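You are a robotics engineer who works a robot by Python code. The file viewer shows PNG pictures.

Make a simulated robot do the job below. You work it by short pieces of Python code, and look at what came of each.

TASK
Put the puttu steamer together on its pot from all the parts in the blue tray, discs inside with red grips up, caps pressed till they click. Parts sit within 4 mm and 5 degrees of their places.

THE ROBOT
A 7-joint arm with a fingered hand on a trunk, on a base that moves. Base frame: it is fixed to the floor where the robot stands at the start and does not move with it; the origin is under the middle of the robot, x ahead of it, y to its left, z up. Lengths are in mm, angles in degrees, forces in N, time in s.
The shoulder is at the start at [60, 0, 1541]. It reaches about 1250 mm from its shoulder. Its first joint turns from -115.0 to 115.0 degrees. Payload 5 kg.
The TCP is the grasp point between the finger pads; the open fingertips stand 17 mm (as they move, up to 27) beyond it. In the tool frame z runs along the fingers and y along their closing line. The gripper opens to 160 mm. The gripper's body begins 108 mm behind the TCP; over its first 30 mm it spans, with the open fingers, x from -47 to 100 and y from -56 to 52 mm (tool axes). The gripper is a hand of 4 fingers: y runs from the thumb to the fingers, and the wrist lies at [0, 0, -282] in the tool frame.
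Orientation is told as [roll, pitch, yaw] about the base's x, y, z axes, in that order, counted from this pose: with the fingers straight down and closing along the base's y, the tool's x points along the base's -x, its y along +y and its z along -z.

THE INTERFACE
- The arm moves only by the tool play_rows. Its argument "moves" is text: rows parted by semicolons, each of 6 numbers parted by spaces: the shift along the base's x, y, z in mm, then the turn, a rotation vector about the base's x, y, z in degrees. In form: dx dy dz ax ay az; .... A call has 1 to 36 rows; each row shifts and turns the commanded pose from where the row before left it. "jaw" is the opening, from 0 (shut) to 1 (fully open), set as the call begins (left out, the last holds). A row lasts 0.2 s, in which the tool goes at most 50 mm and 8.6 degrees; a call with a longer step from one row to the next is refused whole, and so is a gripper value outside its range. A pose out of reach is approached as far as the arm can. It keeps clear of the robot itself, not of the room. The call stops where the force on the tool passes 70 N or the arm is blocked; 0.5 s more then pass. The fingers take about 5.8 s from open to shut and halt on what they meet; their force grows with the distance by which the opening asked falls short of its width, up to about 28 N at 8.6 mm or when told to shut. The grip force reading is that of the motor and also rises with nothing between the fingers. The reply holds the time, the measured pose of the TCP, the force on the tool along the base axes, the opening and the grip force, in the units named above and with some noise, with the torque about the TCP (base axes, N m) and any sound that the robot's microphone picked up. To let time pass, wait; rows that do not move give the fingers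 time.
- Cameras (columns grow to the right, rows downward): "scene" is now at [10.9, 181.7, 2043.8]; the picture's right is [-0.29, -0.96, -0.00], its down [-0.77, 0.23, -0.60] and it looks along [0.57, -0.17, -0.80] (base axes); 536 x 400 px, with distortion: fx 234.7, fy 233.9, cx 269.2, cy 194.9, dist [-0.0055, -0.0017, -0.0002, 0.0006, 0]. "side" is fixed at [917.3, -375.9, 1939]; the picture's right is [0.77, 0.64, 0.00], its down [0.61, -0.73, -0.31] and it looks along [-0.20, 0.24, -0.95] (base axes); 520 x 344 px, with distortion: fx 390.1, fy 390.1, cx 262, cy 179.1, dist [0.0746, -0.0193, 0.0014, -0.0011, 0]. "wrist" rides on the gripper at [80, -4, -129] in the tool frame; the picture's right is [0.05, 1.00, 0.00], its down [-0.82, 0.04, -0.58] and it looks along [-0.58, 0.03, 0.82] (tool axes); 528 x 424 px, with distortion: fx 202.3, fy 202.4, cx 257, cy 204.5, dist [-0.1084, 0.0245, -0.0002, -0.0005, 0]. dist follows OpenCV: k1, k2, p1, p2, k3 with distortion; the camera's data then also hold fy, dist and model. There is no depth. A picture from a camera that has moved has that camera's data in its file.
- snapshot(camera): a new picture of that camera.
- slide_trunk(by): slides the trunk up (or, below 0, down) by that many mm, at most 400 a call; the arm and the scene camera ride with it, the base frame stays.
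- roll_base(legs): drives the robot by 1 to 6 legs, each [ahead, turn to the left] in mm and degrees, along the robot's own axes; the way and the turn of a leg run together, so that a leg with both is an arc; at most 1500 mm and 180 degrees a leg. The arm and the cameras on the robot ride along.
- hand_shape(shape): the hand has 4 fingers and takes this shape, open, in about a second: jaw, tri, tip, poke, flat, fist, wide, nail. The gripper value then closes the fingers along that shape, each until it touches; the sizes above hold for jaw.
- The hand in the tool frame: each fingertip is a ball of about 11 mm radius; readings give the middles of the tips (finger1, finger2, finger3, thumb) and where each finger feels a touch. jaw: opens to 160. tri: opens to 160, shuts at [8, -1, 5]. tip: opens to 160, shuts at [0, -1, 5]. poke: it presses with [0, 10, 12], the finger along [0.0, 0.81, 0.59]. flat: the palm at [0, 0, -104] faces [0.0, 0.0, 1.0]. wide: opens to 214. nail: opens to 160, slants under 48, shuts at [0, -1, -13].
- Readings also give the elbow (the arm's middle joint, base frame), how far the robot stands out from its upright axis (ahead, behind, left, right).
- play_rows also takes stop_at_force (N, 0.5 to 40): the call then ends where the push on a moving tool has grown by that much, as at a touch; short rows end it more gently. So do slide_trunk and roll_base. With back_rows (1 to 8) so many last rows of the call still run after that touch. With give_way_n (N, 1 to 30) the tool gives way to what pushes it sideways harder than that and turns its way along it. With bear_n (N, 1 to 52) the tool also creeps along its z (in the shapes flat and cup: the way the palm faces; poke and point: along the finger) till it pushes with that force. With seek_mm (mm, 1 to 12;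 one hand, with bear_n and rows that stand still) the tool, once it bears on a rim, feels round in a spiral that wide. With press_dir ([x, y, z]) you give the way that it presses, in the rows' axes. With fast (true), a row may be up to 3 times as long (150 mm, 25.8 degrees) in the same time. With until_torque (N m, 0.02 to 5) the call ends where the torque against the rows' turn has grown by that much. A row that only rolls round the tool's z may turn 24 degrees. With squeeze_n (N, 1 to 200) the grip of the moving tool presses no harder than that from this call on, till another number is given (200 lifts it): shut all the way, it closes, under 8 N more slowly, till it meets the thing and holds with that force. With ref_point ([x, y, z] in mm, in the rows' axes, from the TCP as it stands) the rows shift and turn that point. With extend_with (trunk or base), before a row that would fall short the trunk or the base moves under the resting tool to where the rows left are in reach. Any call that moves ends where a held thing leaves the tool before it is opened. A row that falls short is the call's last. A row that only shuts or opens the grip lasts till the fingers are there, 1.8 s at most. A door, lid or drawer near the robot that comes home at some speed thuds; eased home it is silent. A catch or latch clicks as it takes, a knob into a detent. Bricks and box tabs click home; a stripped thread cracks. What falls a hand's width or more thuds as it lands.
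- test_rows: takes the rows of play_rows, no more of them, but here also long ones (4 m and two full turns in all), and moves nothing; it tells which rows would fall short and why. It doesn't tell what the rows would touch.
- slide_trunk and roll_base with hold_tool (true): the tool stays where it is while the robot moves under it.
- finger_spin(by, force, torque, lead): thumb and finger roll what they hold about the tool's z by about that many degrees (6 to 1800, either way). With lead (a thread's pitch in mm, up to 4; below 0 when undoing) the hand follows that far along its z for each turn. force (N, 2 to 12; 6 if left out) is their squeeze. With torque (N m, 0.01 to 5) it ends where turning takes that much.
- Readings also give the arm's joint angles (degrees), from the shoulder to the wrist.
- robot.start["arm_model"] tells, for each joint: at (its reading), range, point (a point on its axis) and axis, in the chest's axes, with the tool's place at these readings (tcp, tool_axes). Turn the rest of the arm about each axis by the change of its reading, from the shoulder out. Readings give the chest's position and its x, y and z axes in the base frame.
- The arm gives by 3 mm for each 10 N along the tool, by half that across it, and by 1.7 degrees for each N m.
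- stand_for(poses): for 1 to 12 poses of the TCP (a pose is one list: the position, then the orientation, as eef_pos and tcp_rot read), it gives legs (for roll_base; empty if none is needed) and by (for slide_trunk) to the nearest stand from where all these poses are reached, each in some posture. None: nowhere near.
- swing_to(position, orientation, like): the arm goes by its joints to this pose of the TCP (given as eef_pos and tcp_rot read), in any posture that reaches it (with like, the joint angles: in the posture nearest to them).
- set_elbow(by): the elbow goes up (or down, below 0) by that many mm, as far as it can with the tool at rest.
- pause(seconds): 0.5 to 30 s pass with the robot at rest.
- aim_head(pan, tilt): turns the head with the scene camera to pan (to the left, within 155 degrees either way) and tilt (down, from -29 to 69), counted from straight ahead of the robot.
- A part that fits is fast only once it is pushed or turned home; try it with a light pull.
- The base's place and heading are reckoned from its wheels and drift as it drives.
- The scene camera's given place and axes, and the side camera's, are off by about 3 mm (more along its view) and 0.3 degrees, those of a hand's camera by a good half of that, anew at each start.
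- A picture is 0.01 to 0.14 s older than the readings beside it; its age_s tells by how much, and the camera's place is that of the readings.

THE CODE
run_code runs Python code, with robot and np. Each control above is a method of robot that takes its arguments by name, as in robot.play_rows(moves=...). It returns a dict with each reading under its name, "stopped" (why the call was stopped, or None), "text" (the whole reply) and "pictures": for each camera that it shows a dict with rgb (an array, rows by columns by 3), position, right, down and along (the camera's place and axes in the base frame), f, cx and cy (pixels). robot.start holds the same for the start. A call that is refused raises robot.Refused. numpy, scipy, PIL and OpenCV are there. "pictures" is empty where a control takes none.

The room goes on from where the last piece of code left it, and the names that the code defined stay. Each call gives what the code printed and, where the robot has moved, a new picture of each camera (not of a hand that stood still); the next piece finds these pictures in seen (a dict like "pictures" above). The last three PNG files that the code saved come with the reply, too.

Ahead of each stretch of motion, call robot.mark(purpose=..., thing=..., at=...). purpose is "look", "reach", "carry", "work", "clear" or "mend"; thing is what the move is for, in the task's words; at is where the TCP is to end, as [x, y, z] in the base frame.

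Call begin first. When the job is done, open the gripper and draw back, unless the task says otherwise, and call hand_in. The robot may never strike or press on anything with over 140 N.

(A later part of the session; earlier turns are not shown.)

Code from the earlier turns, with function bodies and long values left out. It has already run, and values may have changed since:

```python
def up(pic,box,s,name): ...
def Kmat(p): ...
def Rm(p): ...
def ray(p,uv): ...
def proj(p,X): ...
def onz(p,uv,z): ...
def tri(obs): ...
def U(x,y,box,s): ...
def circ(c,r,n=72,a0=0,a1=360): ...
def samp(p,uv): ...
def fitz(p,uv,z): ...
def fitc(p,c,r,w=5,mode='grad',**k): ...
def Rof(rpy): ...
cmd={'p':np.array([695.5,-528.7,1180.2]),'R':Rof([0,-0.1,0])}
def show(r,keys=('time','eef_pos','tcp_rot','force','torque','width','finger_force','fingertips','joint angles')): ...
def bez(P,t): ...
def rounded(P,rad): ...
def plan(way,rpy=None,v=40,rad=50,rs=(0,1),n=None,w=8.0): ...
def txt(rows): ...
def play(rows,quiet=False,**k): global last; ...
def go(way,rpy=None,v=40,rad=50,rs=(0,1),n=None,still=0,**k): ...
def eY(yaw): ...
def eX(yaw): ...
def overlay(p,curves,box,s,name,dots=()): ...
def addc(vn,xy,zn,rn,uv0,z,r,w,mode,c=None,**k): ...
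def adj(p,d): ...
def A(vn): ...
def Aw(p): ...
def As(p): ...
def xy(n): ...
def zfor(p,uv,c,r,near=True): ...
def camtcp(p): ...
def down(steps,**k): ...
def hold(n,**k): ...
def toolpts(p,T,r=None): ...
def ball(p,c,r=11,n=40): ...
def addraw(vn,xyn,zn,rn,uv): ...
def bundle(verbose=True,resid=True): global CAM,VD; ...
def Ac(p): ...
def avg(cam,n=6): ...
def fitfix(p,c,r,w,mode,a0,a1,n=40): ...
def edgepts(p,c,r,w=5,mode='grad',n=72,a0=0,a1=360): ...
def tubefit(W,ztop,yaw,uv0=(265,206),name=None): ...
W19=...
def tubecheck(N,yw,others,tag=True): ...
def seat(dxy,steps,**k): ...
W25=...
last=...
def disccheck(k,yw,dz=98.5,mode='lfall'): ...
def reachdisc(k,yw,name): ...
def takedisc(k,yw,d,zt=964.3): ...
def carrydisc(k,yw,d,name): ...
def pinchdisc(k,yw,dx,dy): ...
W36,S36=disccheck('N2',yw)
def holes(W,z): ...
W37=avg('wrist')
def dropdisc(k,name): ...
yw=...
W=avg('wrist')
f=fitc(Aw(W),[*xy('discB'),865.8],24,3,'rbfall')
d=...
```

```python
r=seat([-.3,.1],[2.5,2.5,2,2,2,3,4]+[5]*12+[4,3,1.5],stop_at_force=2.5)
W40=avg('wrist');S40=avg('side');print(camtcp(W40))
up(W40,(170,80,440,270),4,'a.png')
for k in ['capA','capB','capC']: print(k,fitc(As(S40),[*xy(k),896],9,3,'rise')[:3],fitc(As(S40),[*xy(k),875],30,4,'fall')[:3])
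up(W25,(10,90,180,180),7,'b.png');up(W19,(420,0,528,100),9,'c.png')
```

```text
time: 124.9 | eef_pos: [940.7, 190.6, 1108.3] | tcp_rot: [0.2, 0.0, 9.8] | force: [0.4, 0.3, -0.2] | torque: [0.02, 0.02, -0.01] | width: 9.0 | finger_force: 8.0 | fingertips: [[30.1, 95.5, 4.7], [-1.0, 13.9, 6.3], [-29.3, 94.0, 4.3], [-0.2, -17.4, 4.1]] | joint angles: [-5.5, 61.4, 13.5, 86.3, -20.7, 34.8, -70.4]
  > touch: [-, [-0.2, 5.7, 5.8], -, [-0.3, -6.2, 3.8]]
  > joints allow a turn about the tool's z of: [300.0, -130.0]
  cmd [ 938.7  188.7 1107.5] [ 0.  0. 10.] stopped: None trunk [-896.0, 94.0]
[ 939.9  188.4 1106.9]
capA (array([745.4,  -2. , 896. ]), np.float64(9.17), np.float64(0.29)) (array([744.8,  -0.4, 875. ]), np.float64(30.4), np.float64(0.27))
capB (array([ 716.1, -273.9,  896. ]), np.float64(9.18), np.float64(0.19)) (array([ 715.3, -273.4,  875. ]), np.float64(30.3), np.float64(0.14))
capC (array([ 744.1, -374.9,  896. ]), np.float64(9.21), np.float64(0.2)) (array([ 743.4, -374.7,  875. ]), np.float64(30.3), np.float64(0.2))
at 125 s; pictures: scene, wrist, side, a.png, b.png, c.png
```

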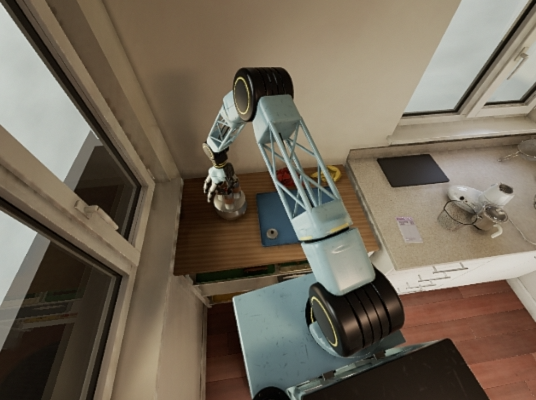

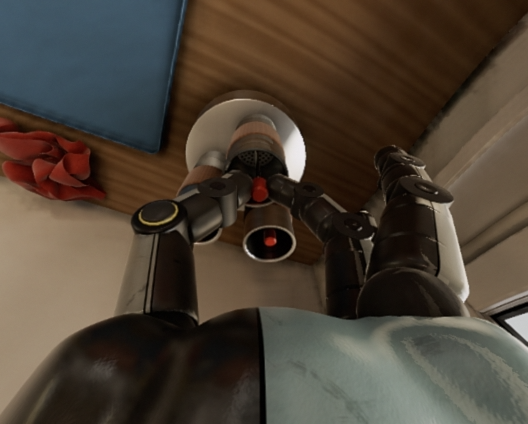

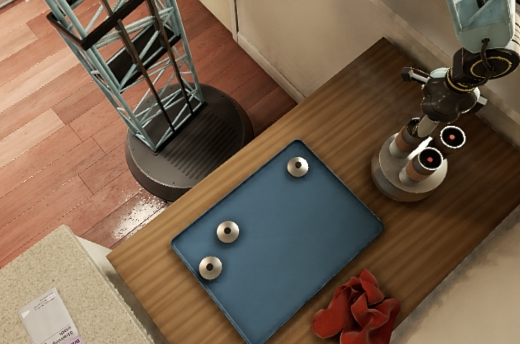

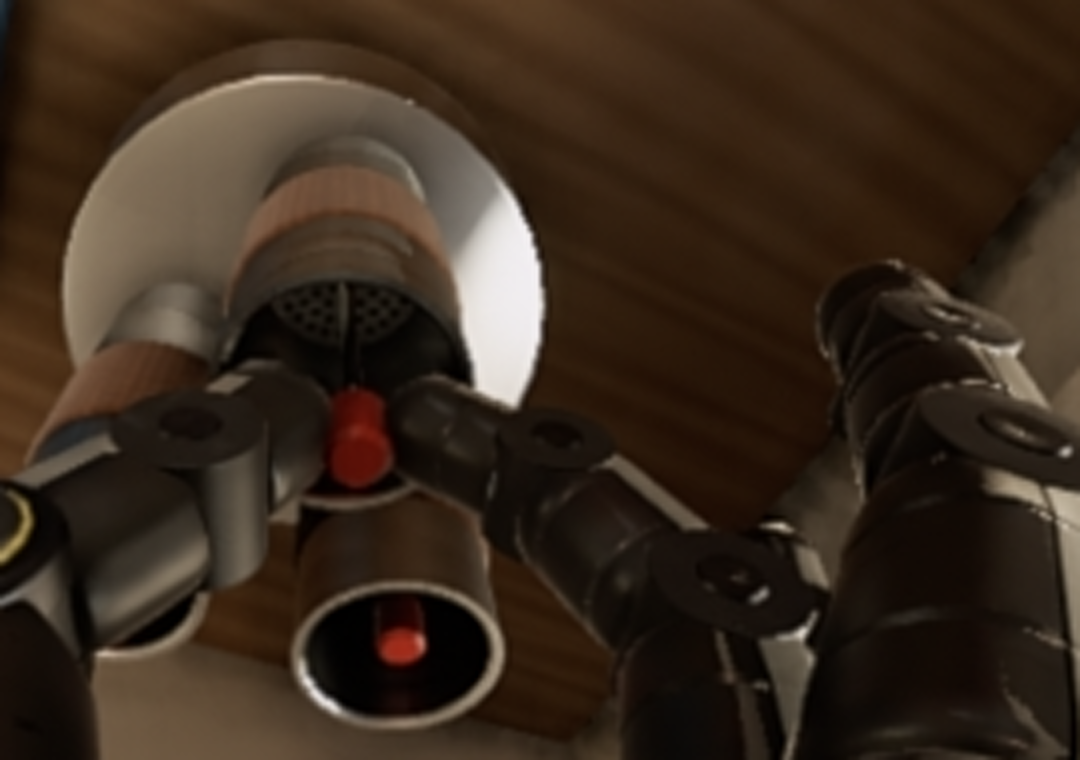

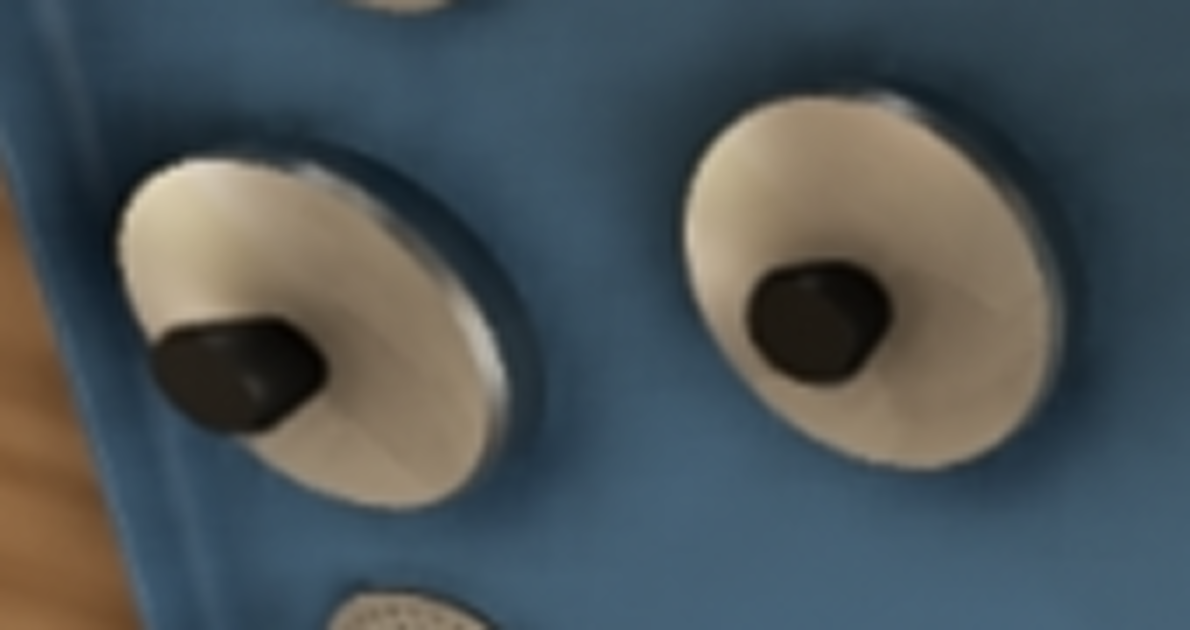

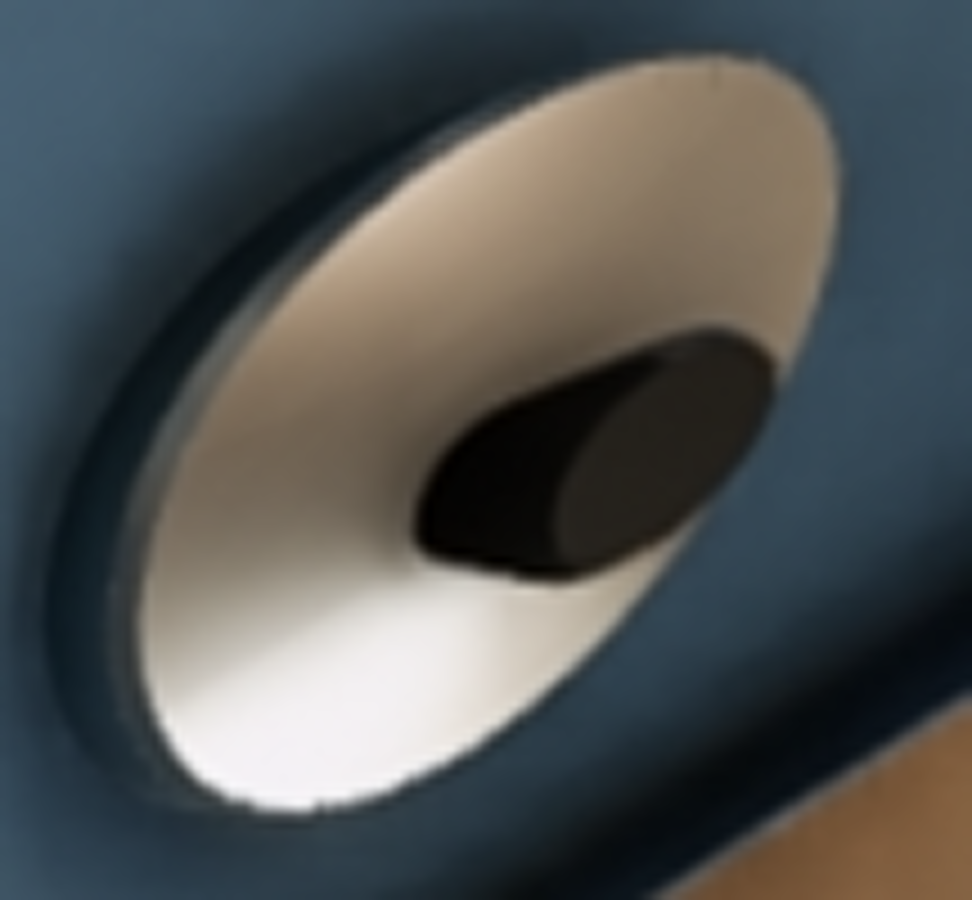

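```python
CAP={'capA':np.array([745.2,-1.3]),'capB':np.array([715.8,-273.7]),'capC':np.array([743.9,-374.8])}
def capfit(W,c,z=875.5,yw=10,mode='rbfall',r=29.8):
    p=Aw(W);a=yw+180;c=np.array([*c[:2],z])
    for i in range(3):
        uv=np.vstack([edgepts(p,c,r,3.5,mode,n=40,a0=a-60,a1=a+60),edgepts(p,c,r,3.5,mode,n=20,a0=a+165,a1=a+195)]); c,r,e=fitz(p,uv,z)
    d=c-camtcp(W); print('cap',c,'r',round(r,2),round(e,2),'camtcp',camtcp(W),'tool',round(d@eX(yw),2),round(d@eY(yw),2)); return c,d
def reachcap(k,yw,name):
    D=np.array([*CAP[k],927.])-0.9*eY(yw)-0.5*eX(yw)
    robot.mark(purpose='reach',thing=name+' by its knob',at=[float(D[0]),float(D[1]),897])
    p0=cmd['p']; u=(D-p0)*[1,1,0]; u/=np.linalg.norm(u); q=p0+u*215
    rows=plan([[*p0[:2],1160],[q[0],q[1],1135],[D[0],D[1],1000],D],[0,0,yw],v=46,rad=[35,80,50],rs=(.1,.9))
    r=play(np.vstack([rows,np.zeros((1,6))]))
    W=avg('wrist'); c,d=capfit(W,CAP[k],yw=yw)
    overlay(Aw(W),[circ([*c[:2],896],9,20),circ(c,29.8,40)],(180,100,340,240),6,'a.png')
    return W,c,d
p=Aw(W19);bb=(420,0);cA=CAP['capA']
print('shoulder',fitc(p,[*cA,875.5],29.8,2,'rbfall')[:3],'knob base',zfor(p,U(440,460,bb,9),cA,6.3),'knob top',zfor(p,U(590,425,bb,9),cA,8.8),zfor(p,U(735,478,bb,9),cA,8.8,False),'skirt bottom',zfor(p,U(150,355,bb,9),cA,31))
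if dropdisc('N1','third disc'):
    W41,c,d=reachcap('capA',10,'first cap')
    S41=avg('side'); overlay(As(S41),[circ([*xy(k),1082.5],6.5,20) for k in ['N1','N2','N3']],(385,100,480,190),9,'b.png')
```

```text
shoulder (array([744.8,  -0.6, 875.5]), np.float64(30.54), np.float64(0.2)) knob base 881.3 knob top 897.8 897.4 skirt bottom 863.9
time: 127.3 | eef_pos: [939.8, 189.0, 1108.9] | tcp_rot: [0.2, 0.0, 9.8] | force: [0.0, -0.1, -0.2] | torque: [0.03, 0.02, 0.03] | width: 32.9 | finger_force: 0.1 | fingertips: [[29.9, 122.8, -13.1], [0.4, 26.2, 6.1], [-30.0, 116.0, -6.5], [-0.1, -29.5, 3.8]] | joint angles: [-5.5, 61.2, 13.6, 86.3, -20.7, 34.9, -70.5]
  > mean force: [0.13, 0.06, -0.18]
  > joints allow a turn about the tool's z of: [300.0, -130.0]
  cmd [ 938.7  188.7 1109.5] [ 0.  0. 10.] stopped: None trunk [-896.0, 94.0]
time: 130.5 | eef_pos: [745.7, -1.7, 924.6] | tcp_rot: [0.2, 0.0, 9.8] | force: [-0.5, -0.1, -0.3] | torque: [-0.01, -0.03, 0.01] | width: 32.9 | finger_force: 0.0 | fingertips: [[29.9, 122.8, -13.1], [0.4, 26.2, 6.1], [-29.9, 125.5, -14.9], [-0.1, -29.5, 3.8]] | joint angles: [0.8, 70.4, 0.2, 109.7, -29.3, -0.1, -71.2]
  > joints allow a turn about the tool's z of: [360.0, -230.0]
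  cmd [745.8  -2.1 927. ] [ 0.  0. 10.] stopped: None trunk [-896.0, 94.0]
cap [745.8  -0.  875.5] r 30.23 0.11 camtcp [746.9  -3.2 925. ] tool 0.47 3.32
at 130 s; pictures: scene, wrist, side, c.png, a.png, b.png
```

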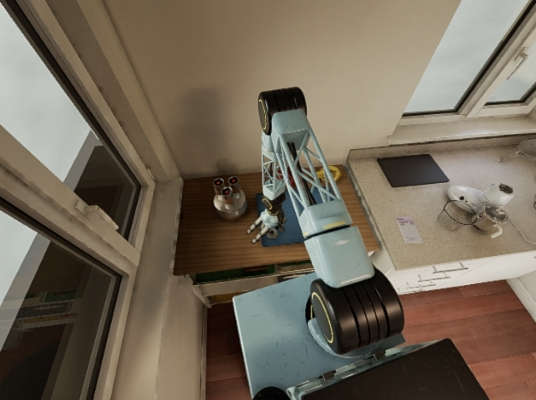

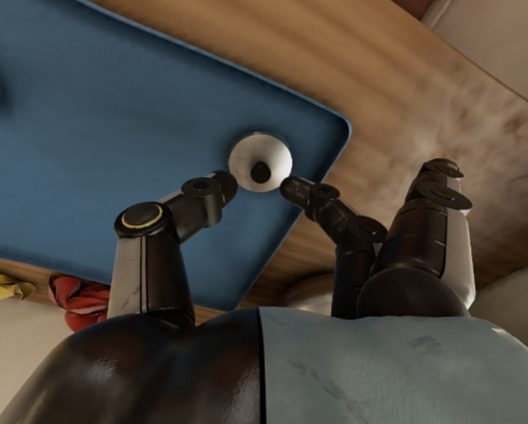

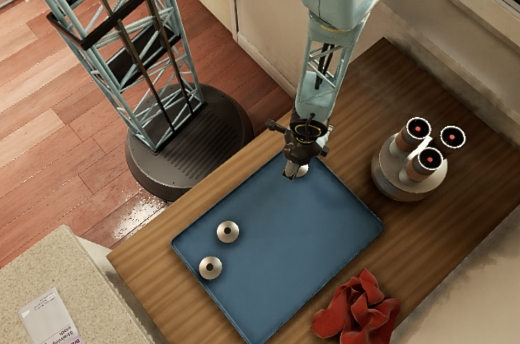

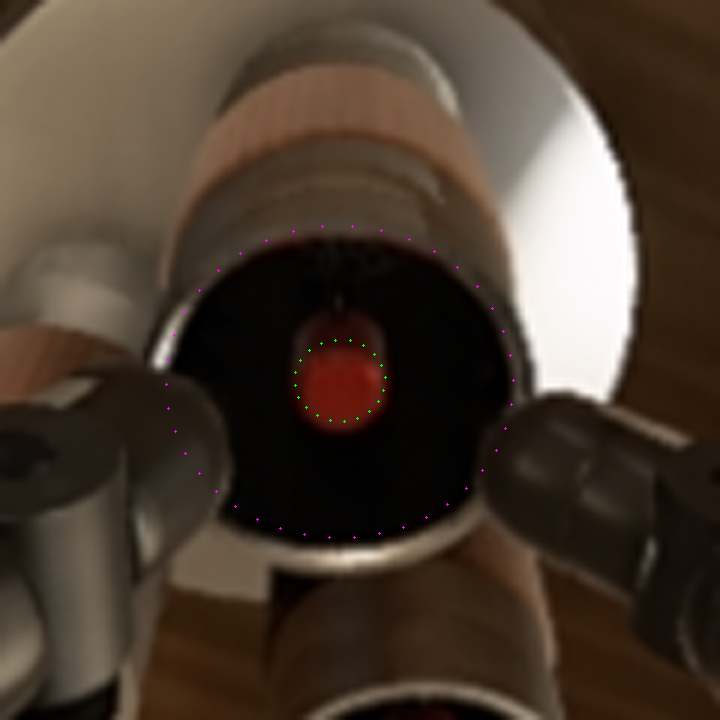

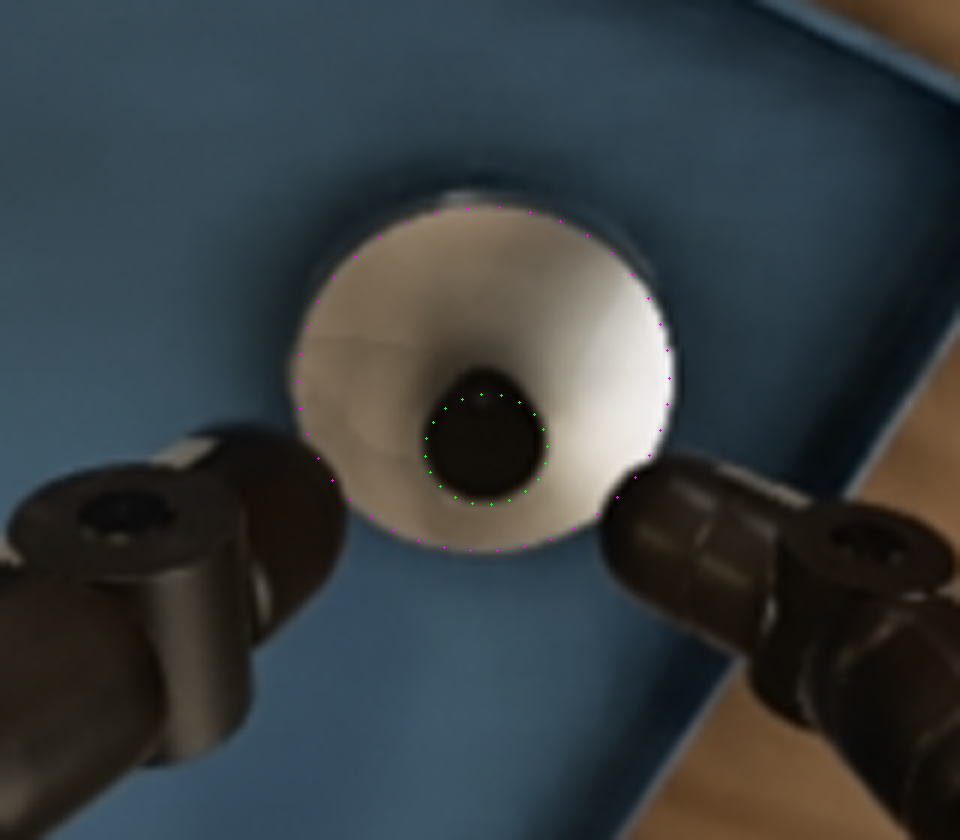

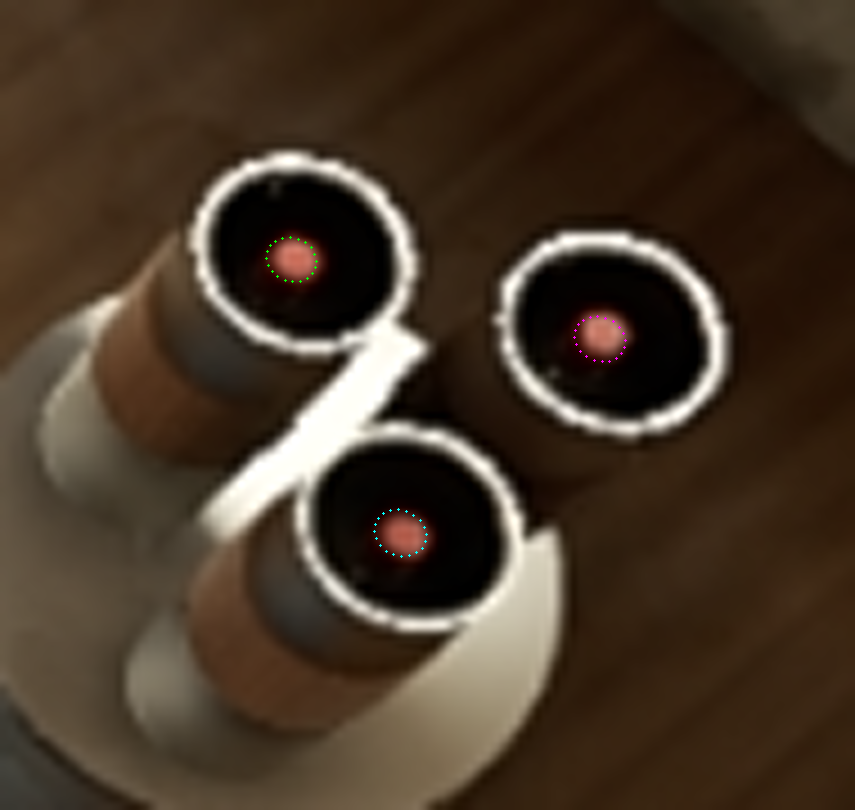

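```python
def takecap(k,yw,d,zt=898):
    zc=(last['eef_pos'][2]+875.5-d[2])/2; cmd['p'][2]=zc
    r=go([cmd['p']+.75*(d@eY(yw)-.8)*eY(yw)+.75*(d@eX(yw)-.3)*eX(yw)+[0,0,zt-zc]],v=12,quiet=True)
    W=avg('wrist'); c,d=capfit(W,CAP[k],yw=yw); print(r['eef_pos'],r['force'],r.get('touch'))
    if abs(d@eX(yw)-.3)>1.8 or abs(d@eY(yw)-.8)>3: return None
    r=hold(1,jaw=0,squeeze_n=15)
    W=avg('wrist'); c,d=capfit(W,CAP[k],yw=yw)
    overlay(Aw(W),[circ([*c[:2],896.5],9,20),circ(c,30.2,40)],(190,115,330,235),7,'c.png')
    return W,c,d
yw=10; g=takecap('capA',yw,d)
```

```text
cap [745.7  -0.7 875.5] r 30.29 0.11 camtcp [746.6  -1.1 898.9] tool 0.77 0.56
[747.3, 0.4, 898.2] [0.1, -0.1, 0.3] None
time: 133.9 | eef_pos: [746.5, -1.1, 900.4] | tcp_rot: [0.5, -0.1, 9.8] | force: [0.5, 1.5, 4.7] | torque: [0.21, 0.0, -0.03] | width: 12.3 | finger_force: 14.9 | fingertips: [[30.4, 109.6, -2.5], [-0.2, 14.0, 5.7], [-29.8, 110.6, -4.6], [0.1, -22.4, 3.9]] | joint angles: [0.5, 73.3, 0.0, 107.5, -29.3, -0.9, -70.9]
  > mean force: [-0.12, 0.81, 2.69]
  > touch: [-, [0.1, 9.1, 11.0], -, [-0.9, -12.1, 3.5]]
  > joints allow a turn about the tool's z of: [360.0, -170.0]
  cmd [745.4  -0.3 898. ] [ 0.  0. 10.] stopped: None trunk [-896.0, 94.0]
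cap [745.9  -2.7 875.5] r 30.31 0.0 camtcp [746.6  -0.7 899.7] tool 0.98 -1.86
at 134 s; pictures: scene, wrist, side, c.png
```

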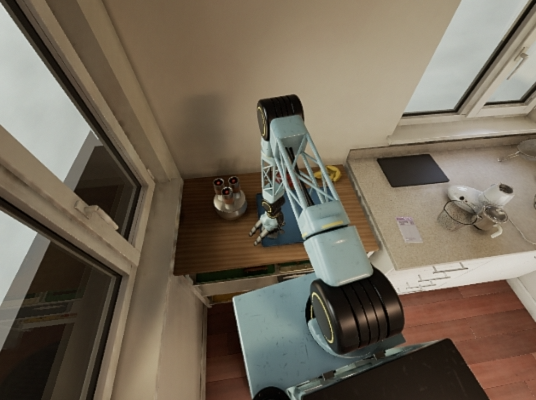

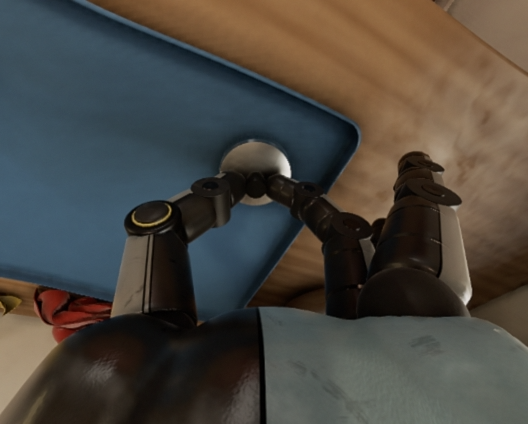

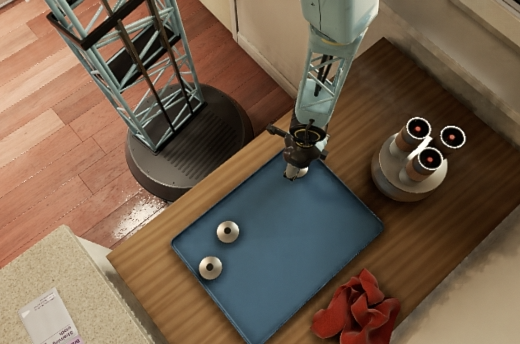

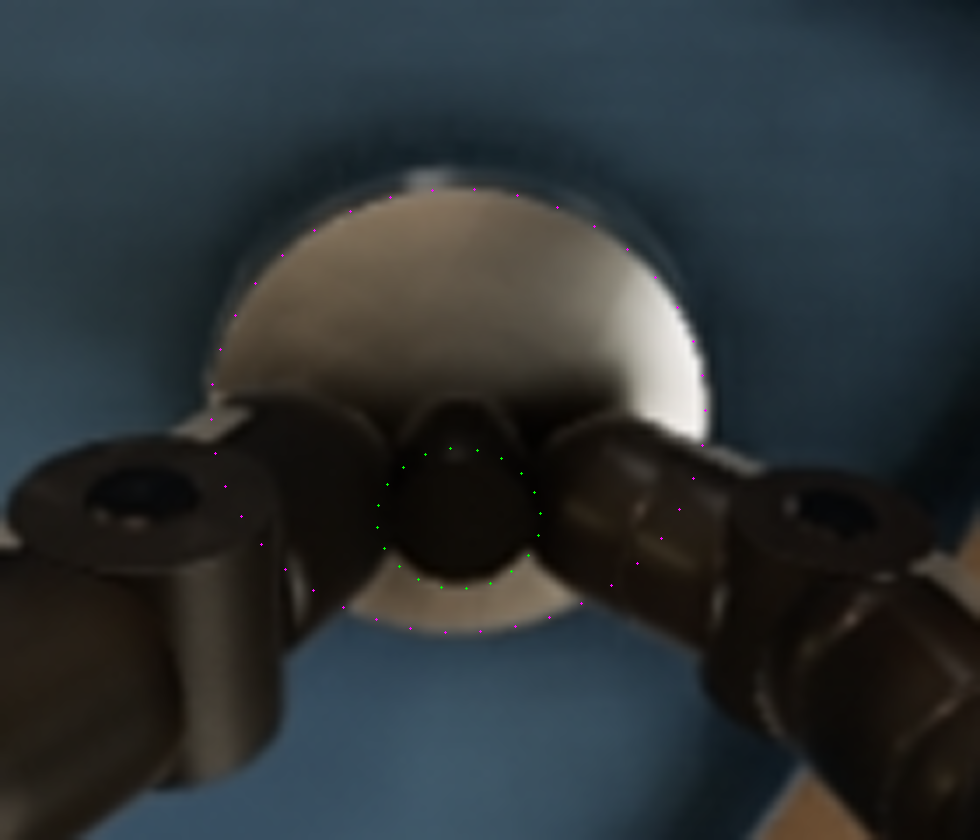

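```python
N=xy('N3')+[.4,-.3]
robot.mark(purpose='carry',thing='first cap',at=[float(N[0]),float(N[1]),1115])
Wg=g[0]
r=play([[0,0,3,0,0,0],[0,0,8,0,0,0],[0,0,12,0,0,0]])
W42=avg('wrist'); tc=camtcp(W42); c,d=capfit(W42,CAP['capA']+[0,-1.5],z=tc[2]-24.2,yw=yw)
overlay(Aw(W42),[circ(c+[0,0,21],9,20),circ(c,30.2,40)],(190,115,330,235),7,'a.png')
```

```text
time: 134.9 | eef_pos: [745.6, -2.0, 922.0] | tcp_rot: [0.1, -0.2, 9.8] | force: [-0.1, -0.5, 0.0] | torque: [0.0, -0.03, -0.02] | width: 12.3 | finger_force: 15.3 | fingertips: [[30.5, 101.5, 1.6], [-0.1, 14.4, 7.7], [-29.9, 95.3, 4.3], [0.1, -22.4, 3.9]] | joint angles: [0.5, 70.8, 0.0, 109.4, -29.4, -0.3, -70.8]
  > touch: [-, [1.2, 7.3, 7.1], -, [-1.2, -12.6, 3.2]]
  > joints allow a turn about the tool's z of: [360.0, -230.0]
  cmd [745.4  -0.3 921. ] [ 0.  0. 10.] stopped: None trunk [-896.0, 94.0]
cap [745.5  -3.2 898.6] r 30.63 0.34 camtcp [747.   -1.9 922.8] tool 1.7 -0.98
at 135 s; pictures: scene, wrist, side, a.png
```

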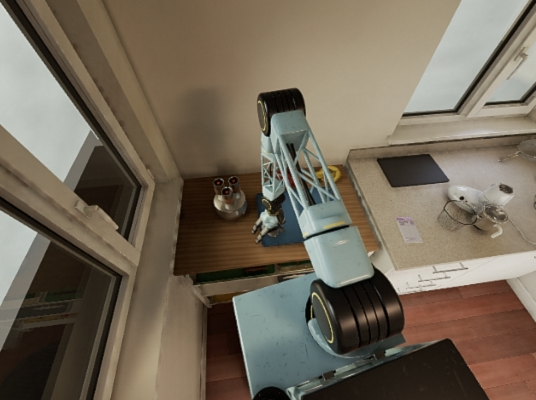

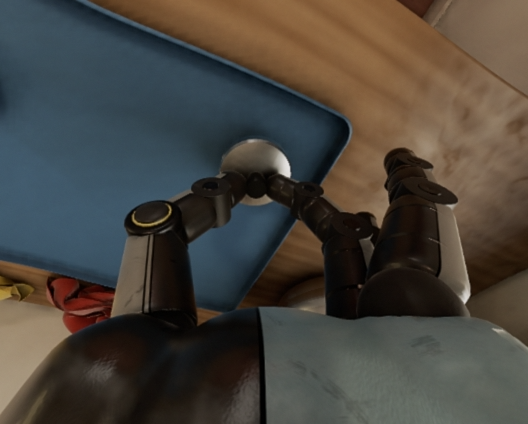

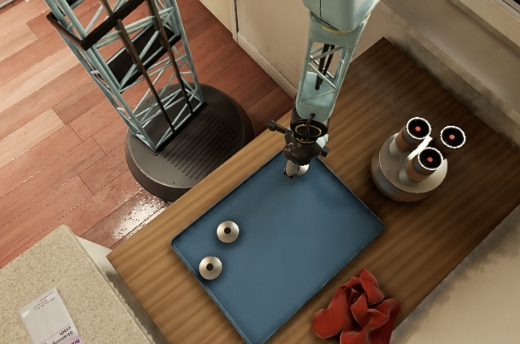

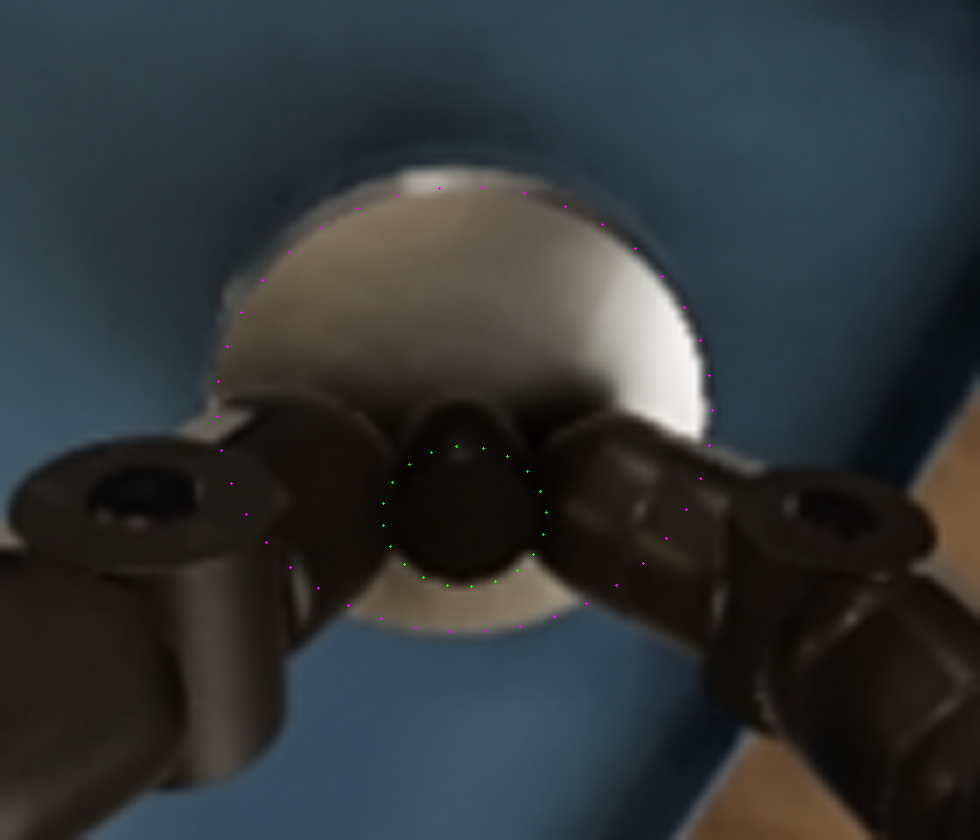

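```python
def carrycap(k,yw,dx,dy,roll=0.4):
    T=np.array([*(xy(k)+[.3,-.2]),1130])-dx*eX(yw)-dy*eY(yw)
    p0=cmd['p']; u=(T-p0)*[1,1,0]; u/=np.linalg.norm(u); q=T-u*190
    rows=plan([[*p0[:2],970],[q[0],q[1],1160],[T[0],T[1],1165],T],[roll,0,yw],v=38,rad=[45,80,33])
    return play(np.vstack([rows,np.zeros((2,6))]))
def capcheck(k,yw,others=()):
    W=avg('wrist');S=avg('side');C=avg('scene');tc=camtcp(W);p=Aw(W)
    c=tc+1.0*eX(yw)-1.8*eY(yw)+[0,0,-24.2]
    c2,d=capfit(W,c,z=c[2],yw=yw,mode='lfall',r=30.2); print('predicted',c,'N',xy(k))
    for j in others: g=fitc(p,[*xy(j),1086.5],24.3,3,'lrise'); print(j,g[0][:2]-xy(j),float(g[1]),float(g[2]))
    a=yw+180; print('band',fitfix(p,[*xy(k),1049],28.1,3,'hrise',a-55,a+55)[0][:2]-xy(k))
    cs=[circ([*xy(k),c[2]],30.2,50),circ([*xy(k),c[2]-11],31,50),circ([*xy(k),1049],28.1,50)]
    overlay(p,cs,(190,100,330,235),7,'a.png');overlay(As(S),cs,(385,100,480,190),10,'b.png');overlay(Ac(C),cs,(200,160,260,220),14,'c.png')
    return W,S,C
carrycap('N3',yw,1.0,-1.8)
W43,S43,C43=capcheck('N3',yw,['N1'])
```

```text
time: 138.4 | eef_pos: [1003.3, 141.2, 1130.2] | tcp_rot: [0.3, 0.1, 9.9] | force: [-0.1, 0.0, -0.2] | torque: [-0.01, -0.01, -0.02] | width: 12.3 | finger_force: 15.7 | fingertips: [[29.8, 94.2, 5.3], [-0.1, 14.4, 7.7], [-29.5, 93.8, 4.1], [0.5, -21.6, 4.4]] | joint angles: [-0.5, 63.7, 15.8, 76.6, -20.6, 42.7, -76.7]
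  > mean force: [-0.24, -0.59, -0.22]
  > touch: [-, [0.6, 8.9, 6.7], -, [-1.9, -12.1, 3.6]]
  > joints allow a turn about the tool's z of: [300.0, -120.0]
  cmd [1002.8  140.2 1130. ] [ 0.4  0.  10. ] stopped: None trunk [-896.0, 94.0]
cap [1001.2  138.1 1106.2] r 31.63 0.14 camtcp [1003.7  140.7 1130.4] tool 2.85 -2.14
predicted [1003.   138.8 1106.2] N [1001.8  138.5]
N1 [0.9 1.4] 24.28 0.19
band [2.  2.1]
at 138 s; pictures: scene, wrist, side, a.png, b.png, c.png
```

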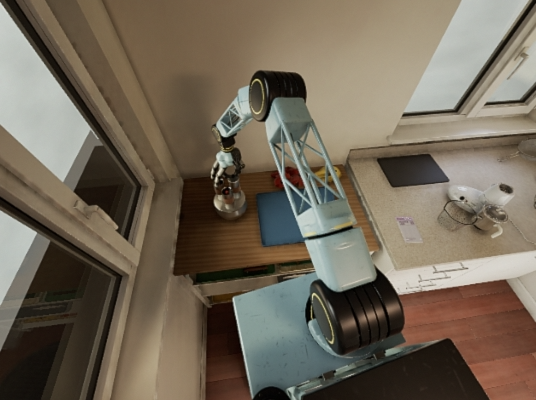

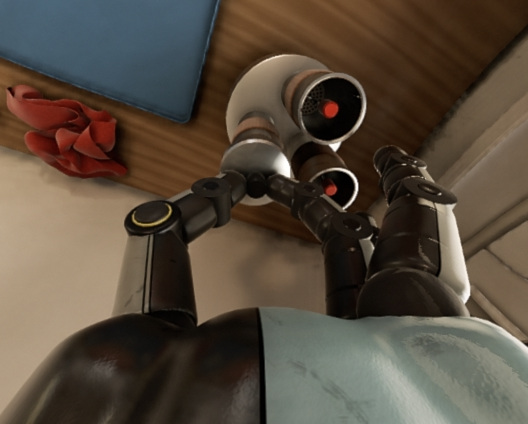

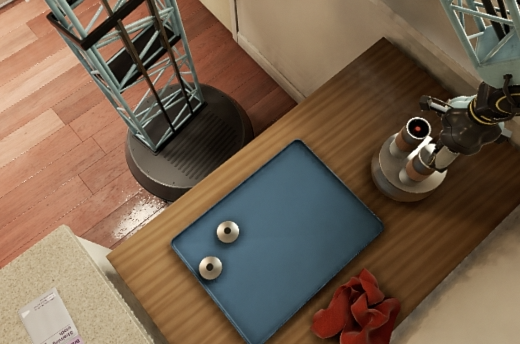

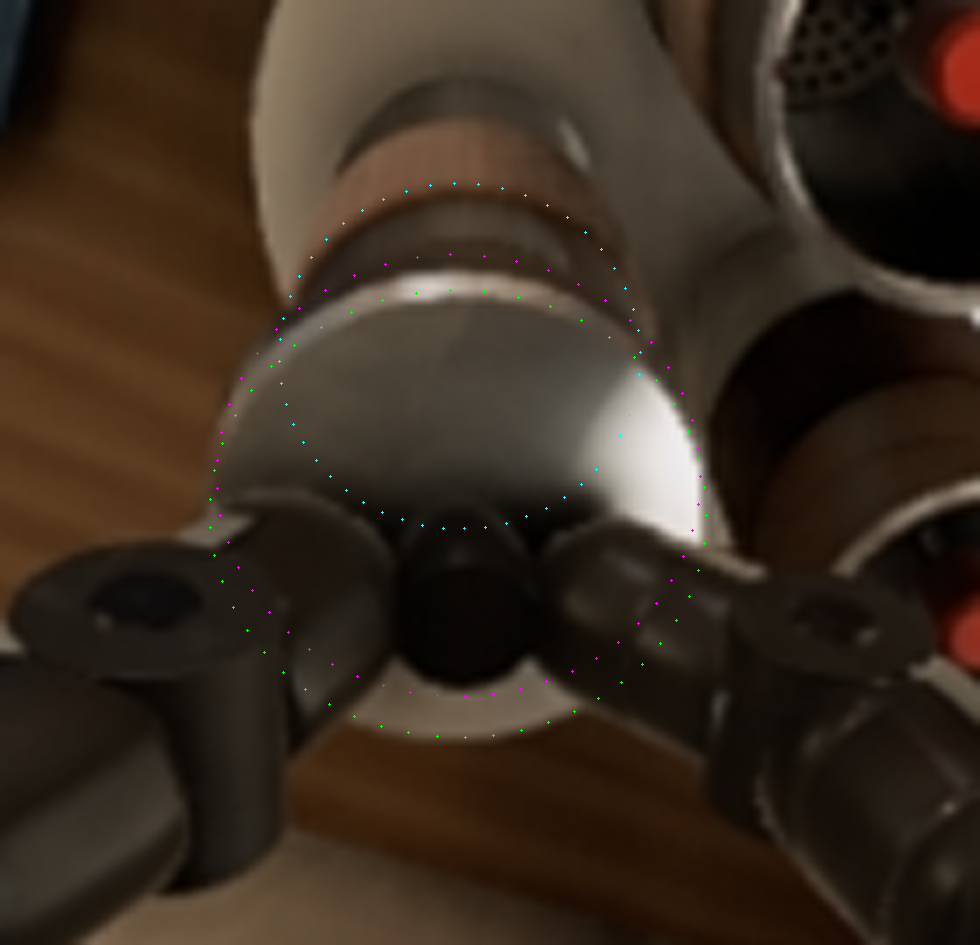

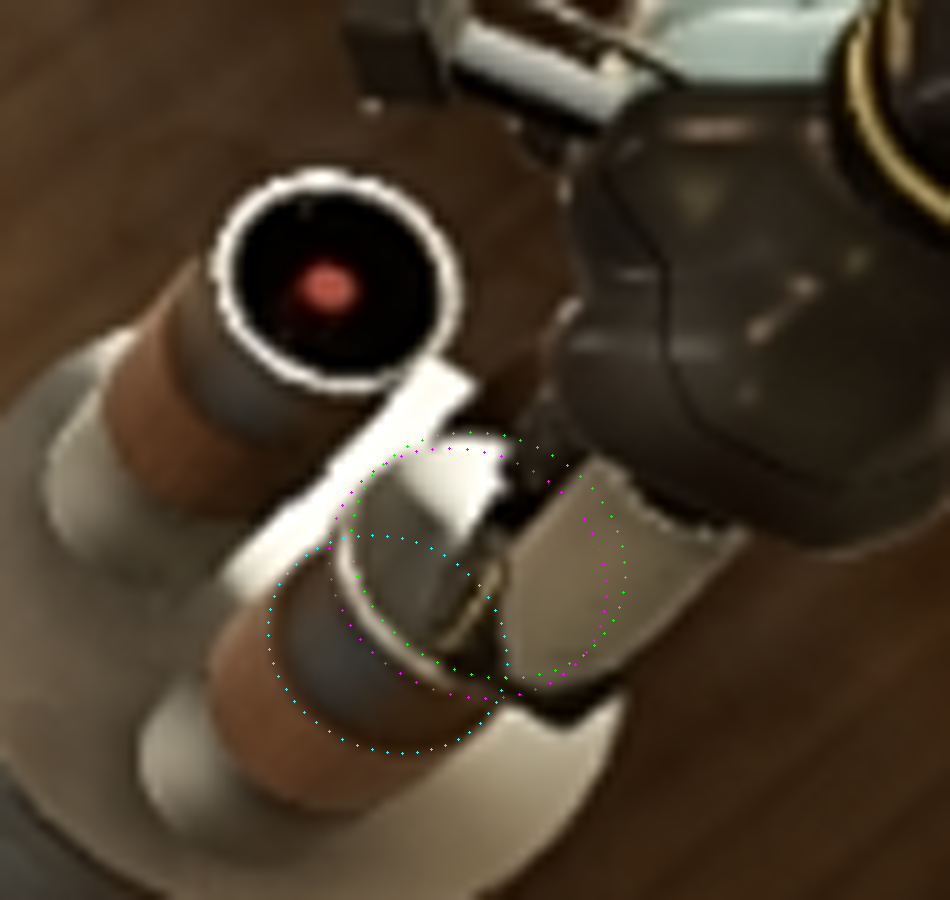

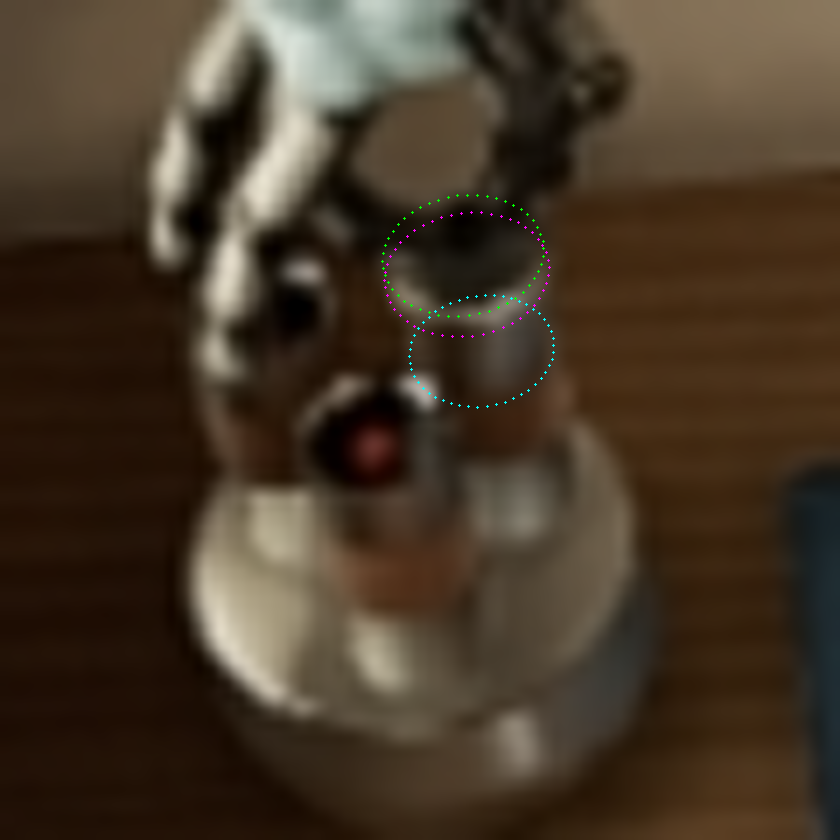

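```python
r=seat([0,.8],[2.5,2.5,2,1.5,1.5,1.5,1.5,1.5,1.5,1.5,1.5,1.5],stop_at_force=4)
W44,S44,C44=capcheck('N3',yw,['N1'])
```

```text
time: 141.2 | eef_pos: [1003.5, 141.7, 1115.8] | tcp_rot: [0.5, 0.2, 9.9] | force: [-0.1, -0.2, 0.6] | torque: [0.11, -0.02, 0.0] | width: 12.5 | finger_force: 15.1 | fingertips: [[29.8, 94.2, 5.3], [-0.4, 14.3, 5.8], [-29.5, 93.8, 4.1], [0.5, -21.7, 4.2]] | joint angles: [-0.5, 65.1, 15.8, 75.9, -20.7, 42.0, -76.7]
  > touch: [-, [0.5, 9.3, 10.3], -, [-1.0, -12.2, 3.9]]
  > joints allow a turn about the tool's z of: [300.0, -120.0]
  > heard: snap
  > stopped in row 11: the force on the tool changed by as much as was asked; the commanded pose now lies on the row's line, as far along as the tool got
  cmd [1002.8  141.  1115.8] [ 0.4  0.  10. ] stopped: stopped in row 11: the force on the tool changed by as much as was asked; the commanded pose now lies on the row's line, as far along as the tool got trunk [-896.0, 94.0]
cap [1000.8  139.9 1091. ] r 31.62 0.12 camtcp [1003.   141.8 1115.2] tool 2.51 -1.54
predicted [1002.3  139.9 1091. ] N [1001.8  138.5]
N1 [0.3 1. ] 24.28 0.1
band [1.  2.3]
at 141 s; pictures: scene, wrist, side, a.png, b.png, c.png
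```

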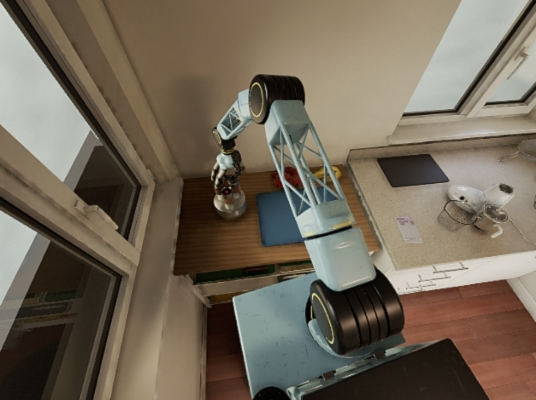

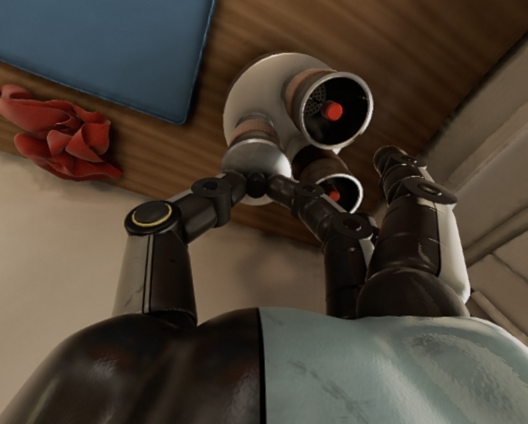

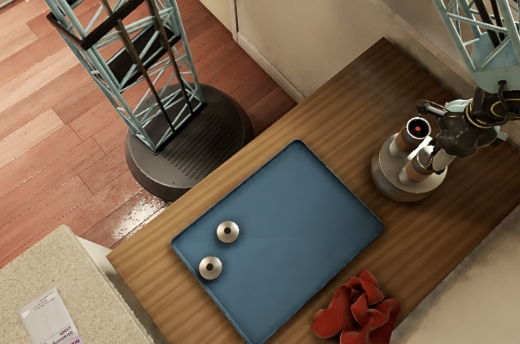

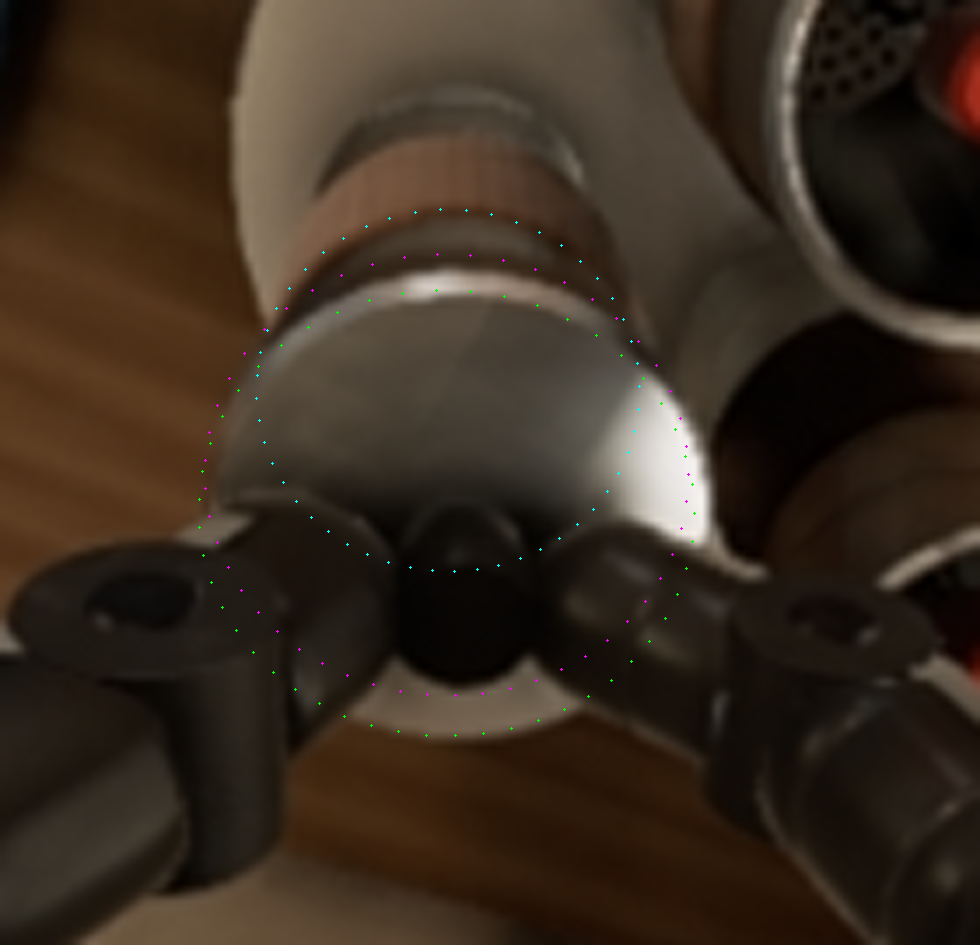

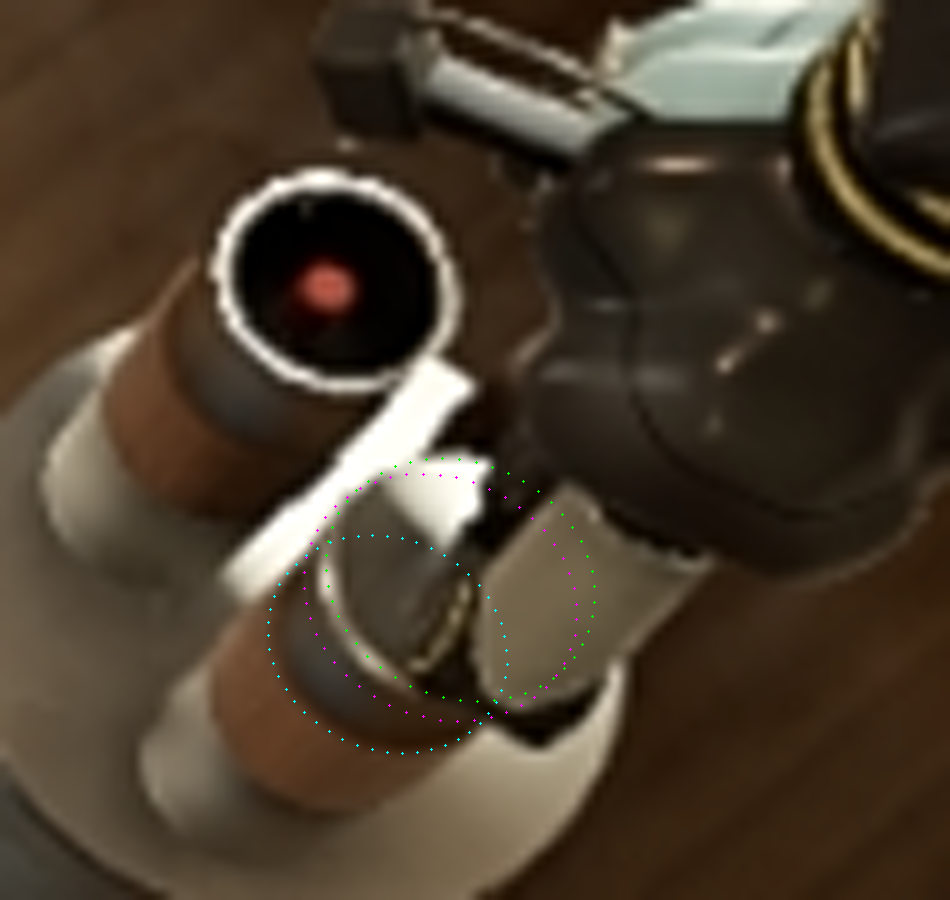

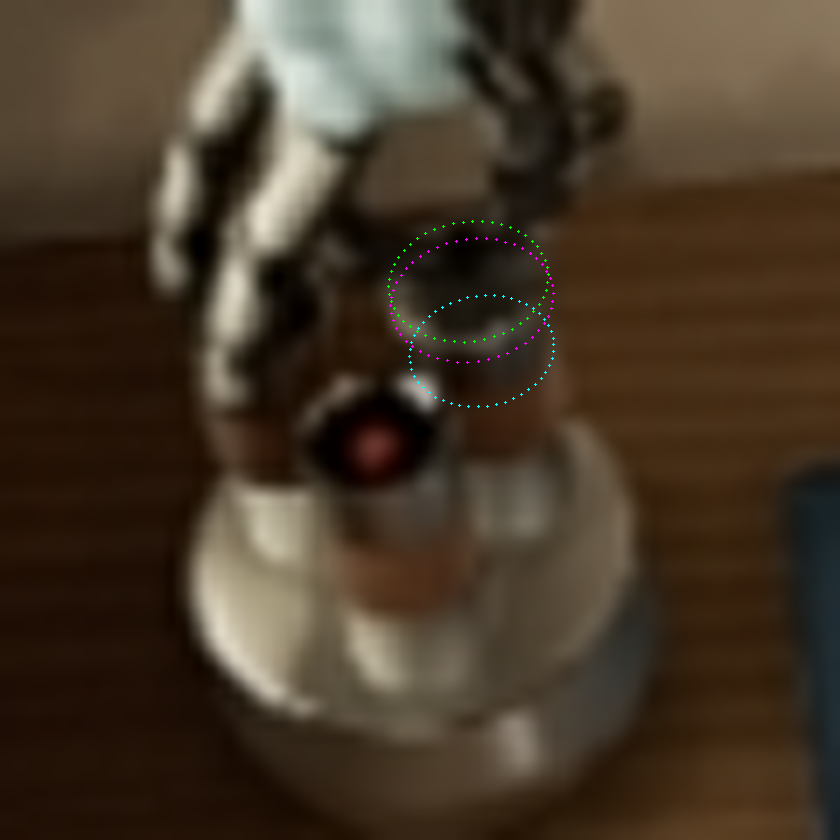

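```python
robot.mark(purpose='work',thing='first cap',at=[float(cmd['p'][0]),float(cmd['p'][1]),1114])
r=down([1.5]*6,stop_at_force=12)
W45=avg('wrist')
z0=r['eef_pos'][2]
r=play([[0,0,2.5,0,0,0],[0,0,2.5,0,0,0]]+[[0]*6]*3)
W46=avg('wrist');S46=avg('side')
im=np.hstack([W['rgb'][100:215,205:315] for W in (W44,W45,W46)]); up(im,(0,0,330,115),4,'a.png')
im=np.hstack([S['rgb'][135:190,392:450] for S in (S44,S46)]); up(im,(0,0,116,55),11,'b.png')
```

```text
time: 142.8 | eef_pos: [1003.9, 141.7, 1115.8] | tcp_rot: [0.5, 0.2, 9.9] | force: [0.0, 0.2, 2.7] | torque: [0.12, 0.04, 0.0] | width: 12.1 | finger_force: 15.0 | fingertips: [[29.8, 94.2, 5.3], [-0.4, 14.3, 5.8], [-29.5, 93.8, 4.1], [0.5, -21.7, 4.2]] | joint angles: [-0.5, 65.1, 15.8, 75.9, -20.7, 42.0, -76.8]
  > touch: [-, [0.3, 8.6, 11.1], -, [-0.9, -11.8, 4.2]]
  > joints allow a turn about the tool's z of: [300.0, -120.0]
  > stopped in row 6: the force on the tool changed by as much as was asked; the commanded pose now lies on the row's line, as far along as the tool got
  cmd [1002.8  141.  1115.8] [ 0.4  0.  10. ] stopped: stopped in row 6: the force on the tool changed by as much as was asked; the commanded pose now lies on the row's line, as far along as the tool got trunk [-896.0, 94.0]
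time: 143.9 | eef_pos: [1003.6, 142.1, 1119.3] | tcp_rot: [0.4, 0.2, 9.9] | force: [0.1, 1.1, -1.7] | torque: [0.13, 0.02, 0.02] | width: 12.0 | finger_force: 15.0 | fingertips: [[29.8, 94.2, 5.3], [-0.4, 14.3, 5.8], [-29.5, 93.8, 4.1], [0.5, -21.7, 4.2]] | joint angles: [-0.5, 64.8, 15.8, 76.1, -20.7, 42.1, -76.7]
  > mean force: [-0.19, 0.71, -2.22]
  > touch: [-, [0.0, 9.2, 9.3], -, [-1.0, -11.9, 3.7]]
  > joints allow a turn about the tool's z of: [300.0, -120.0]
  cmd [1002.8  141.  1120.8] [ 0.4  0.  10. ] stopped: None trunk [-896.0, 94.0]
at 144 s; pictures: scene, wrist, side, a.png, b.png
```

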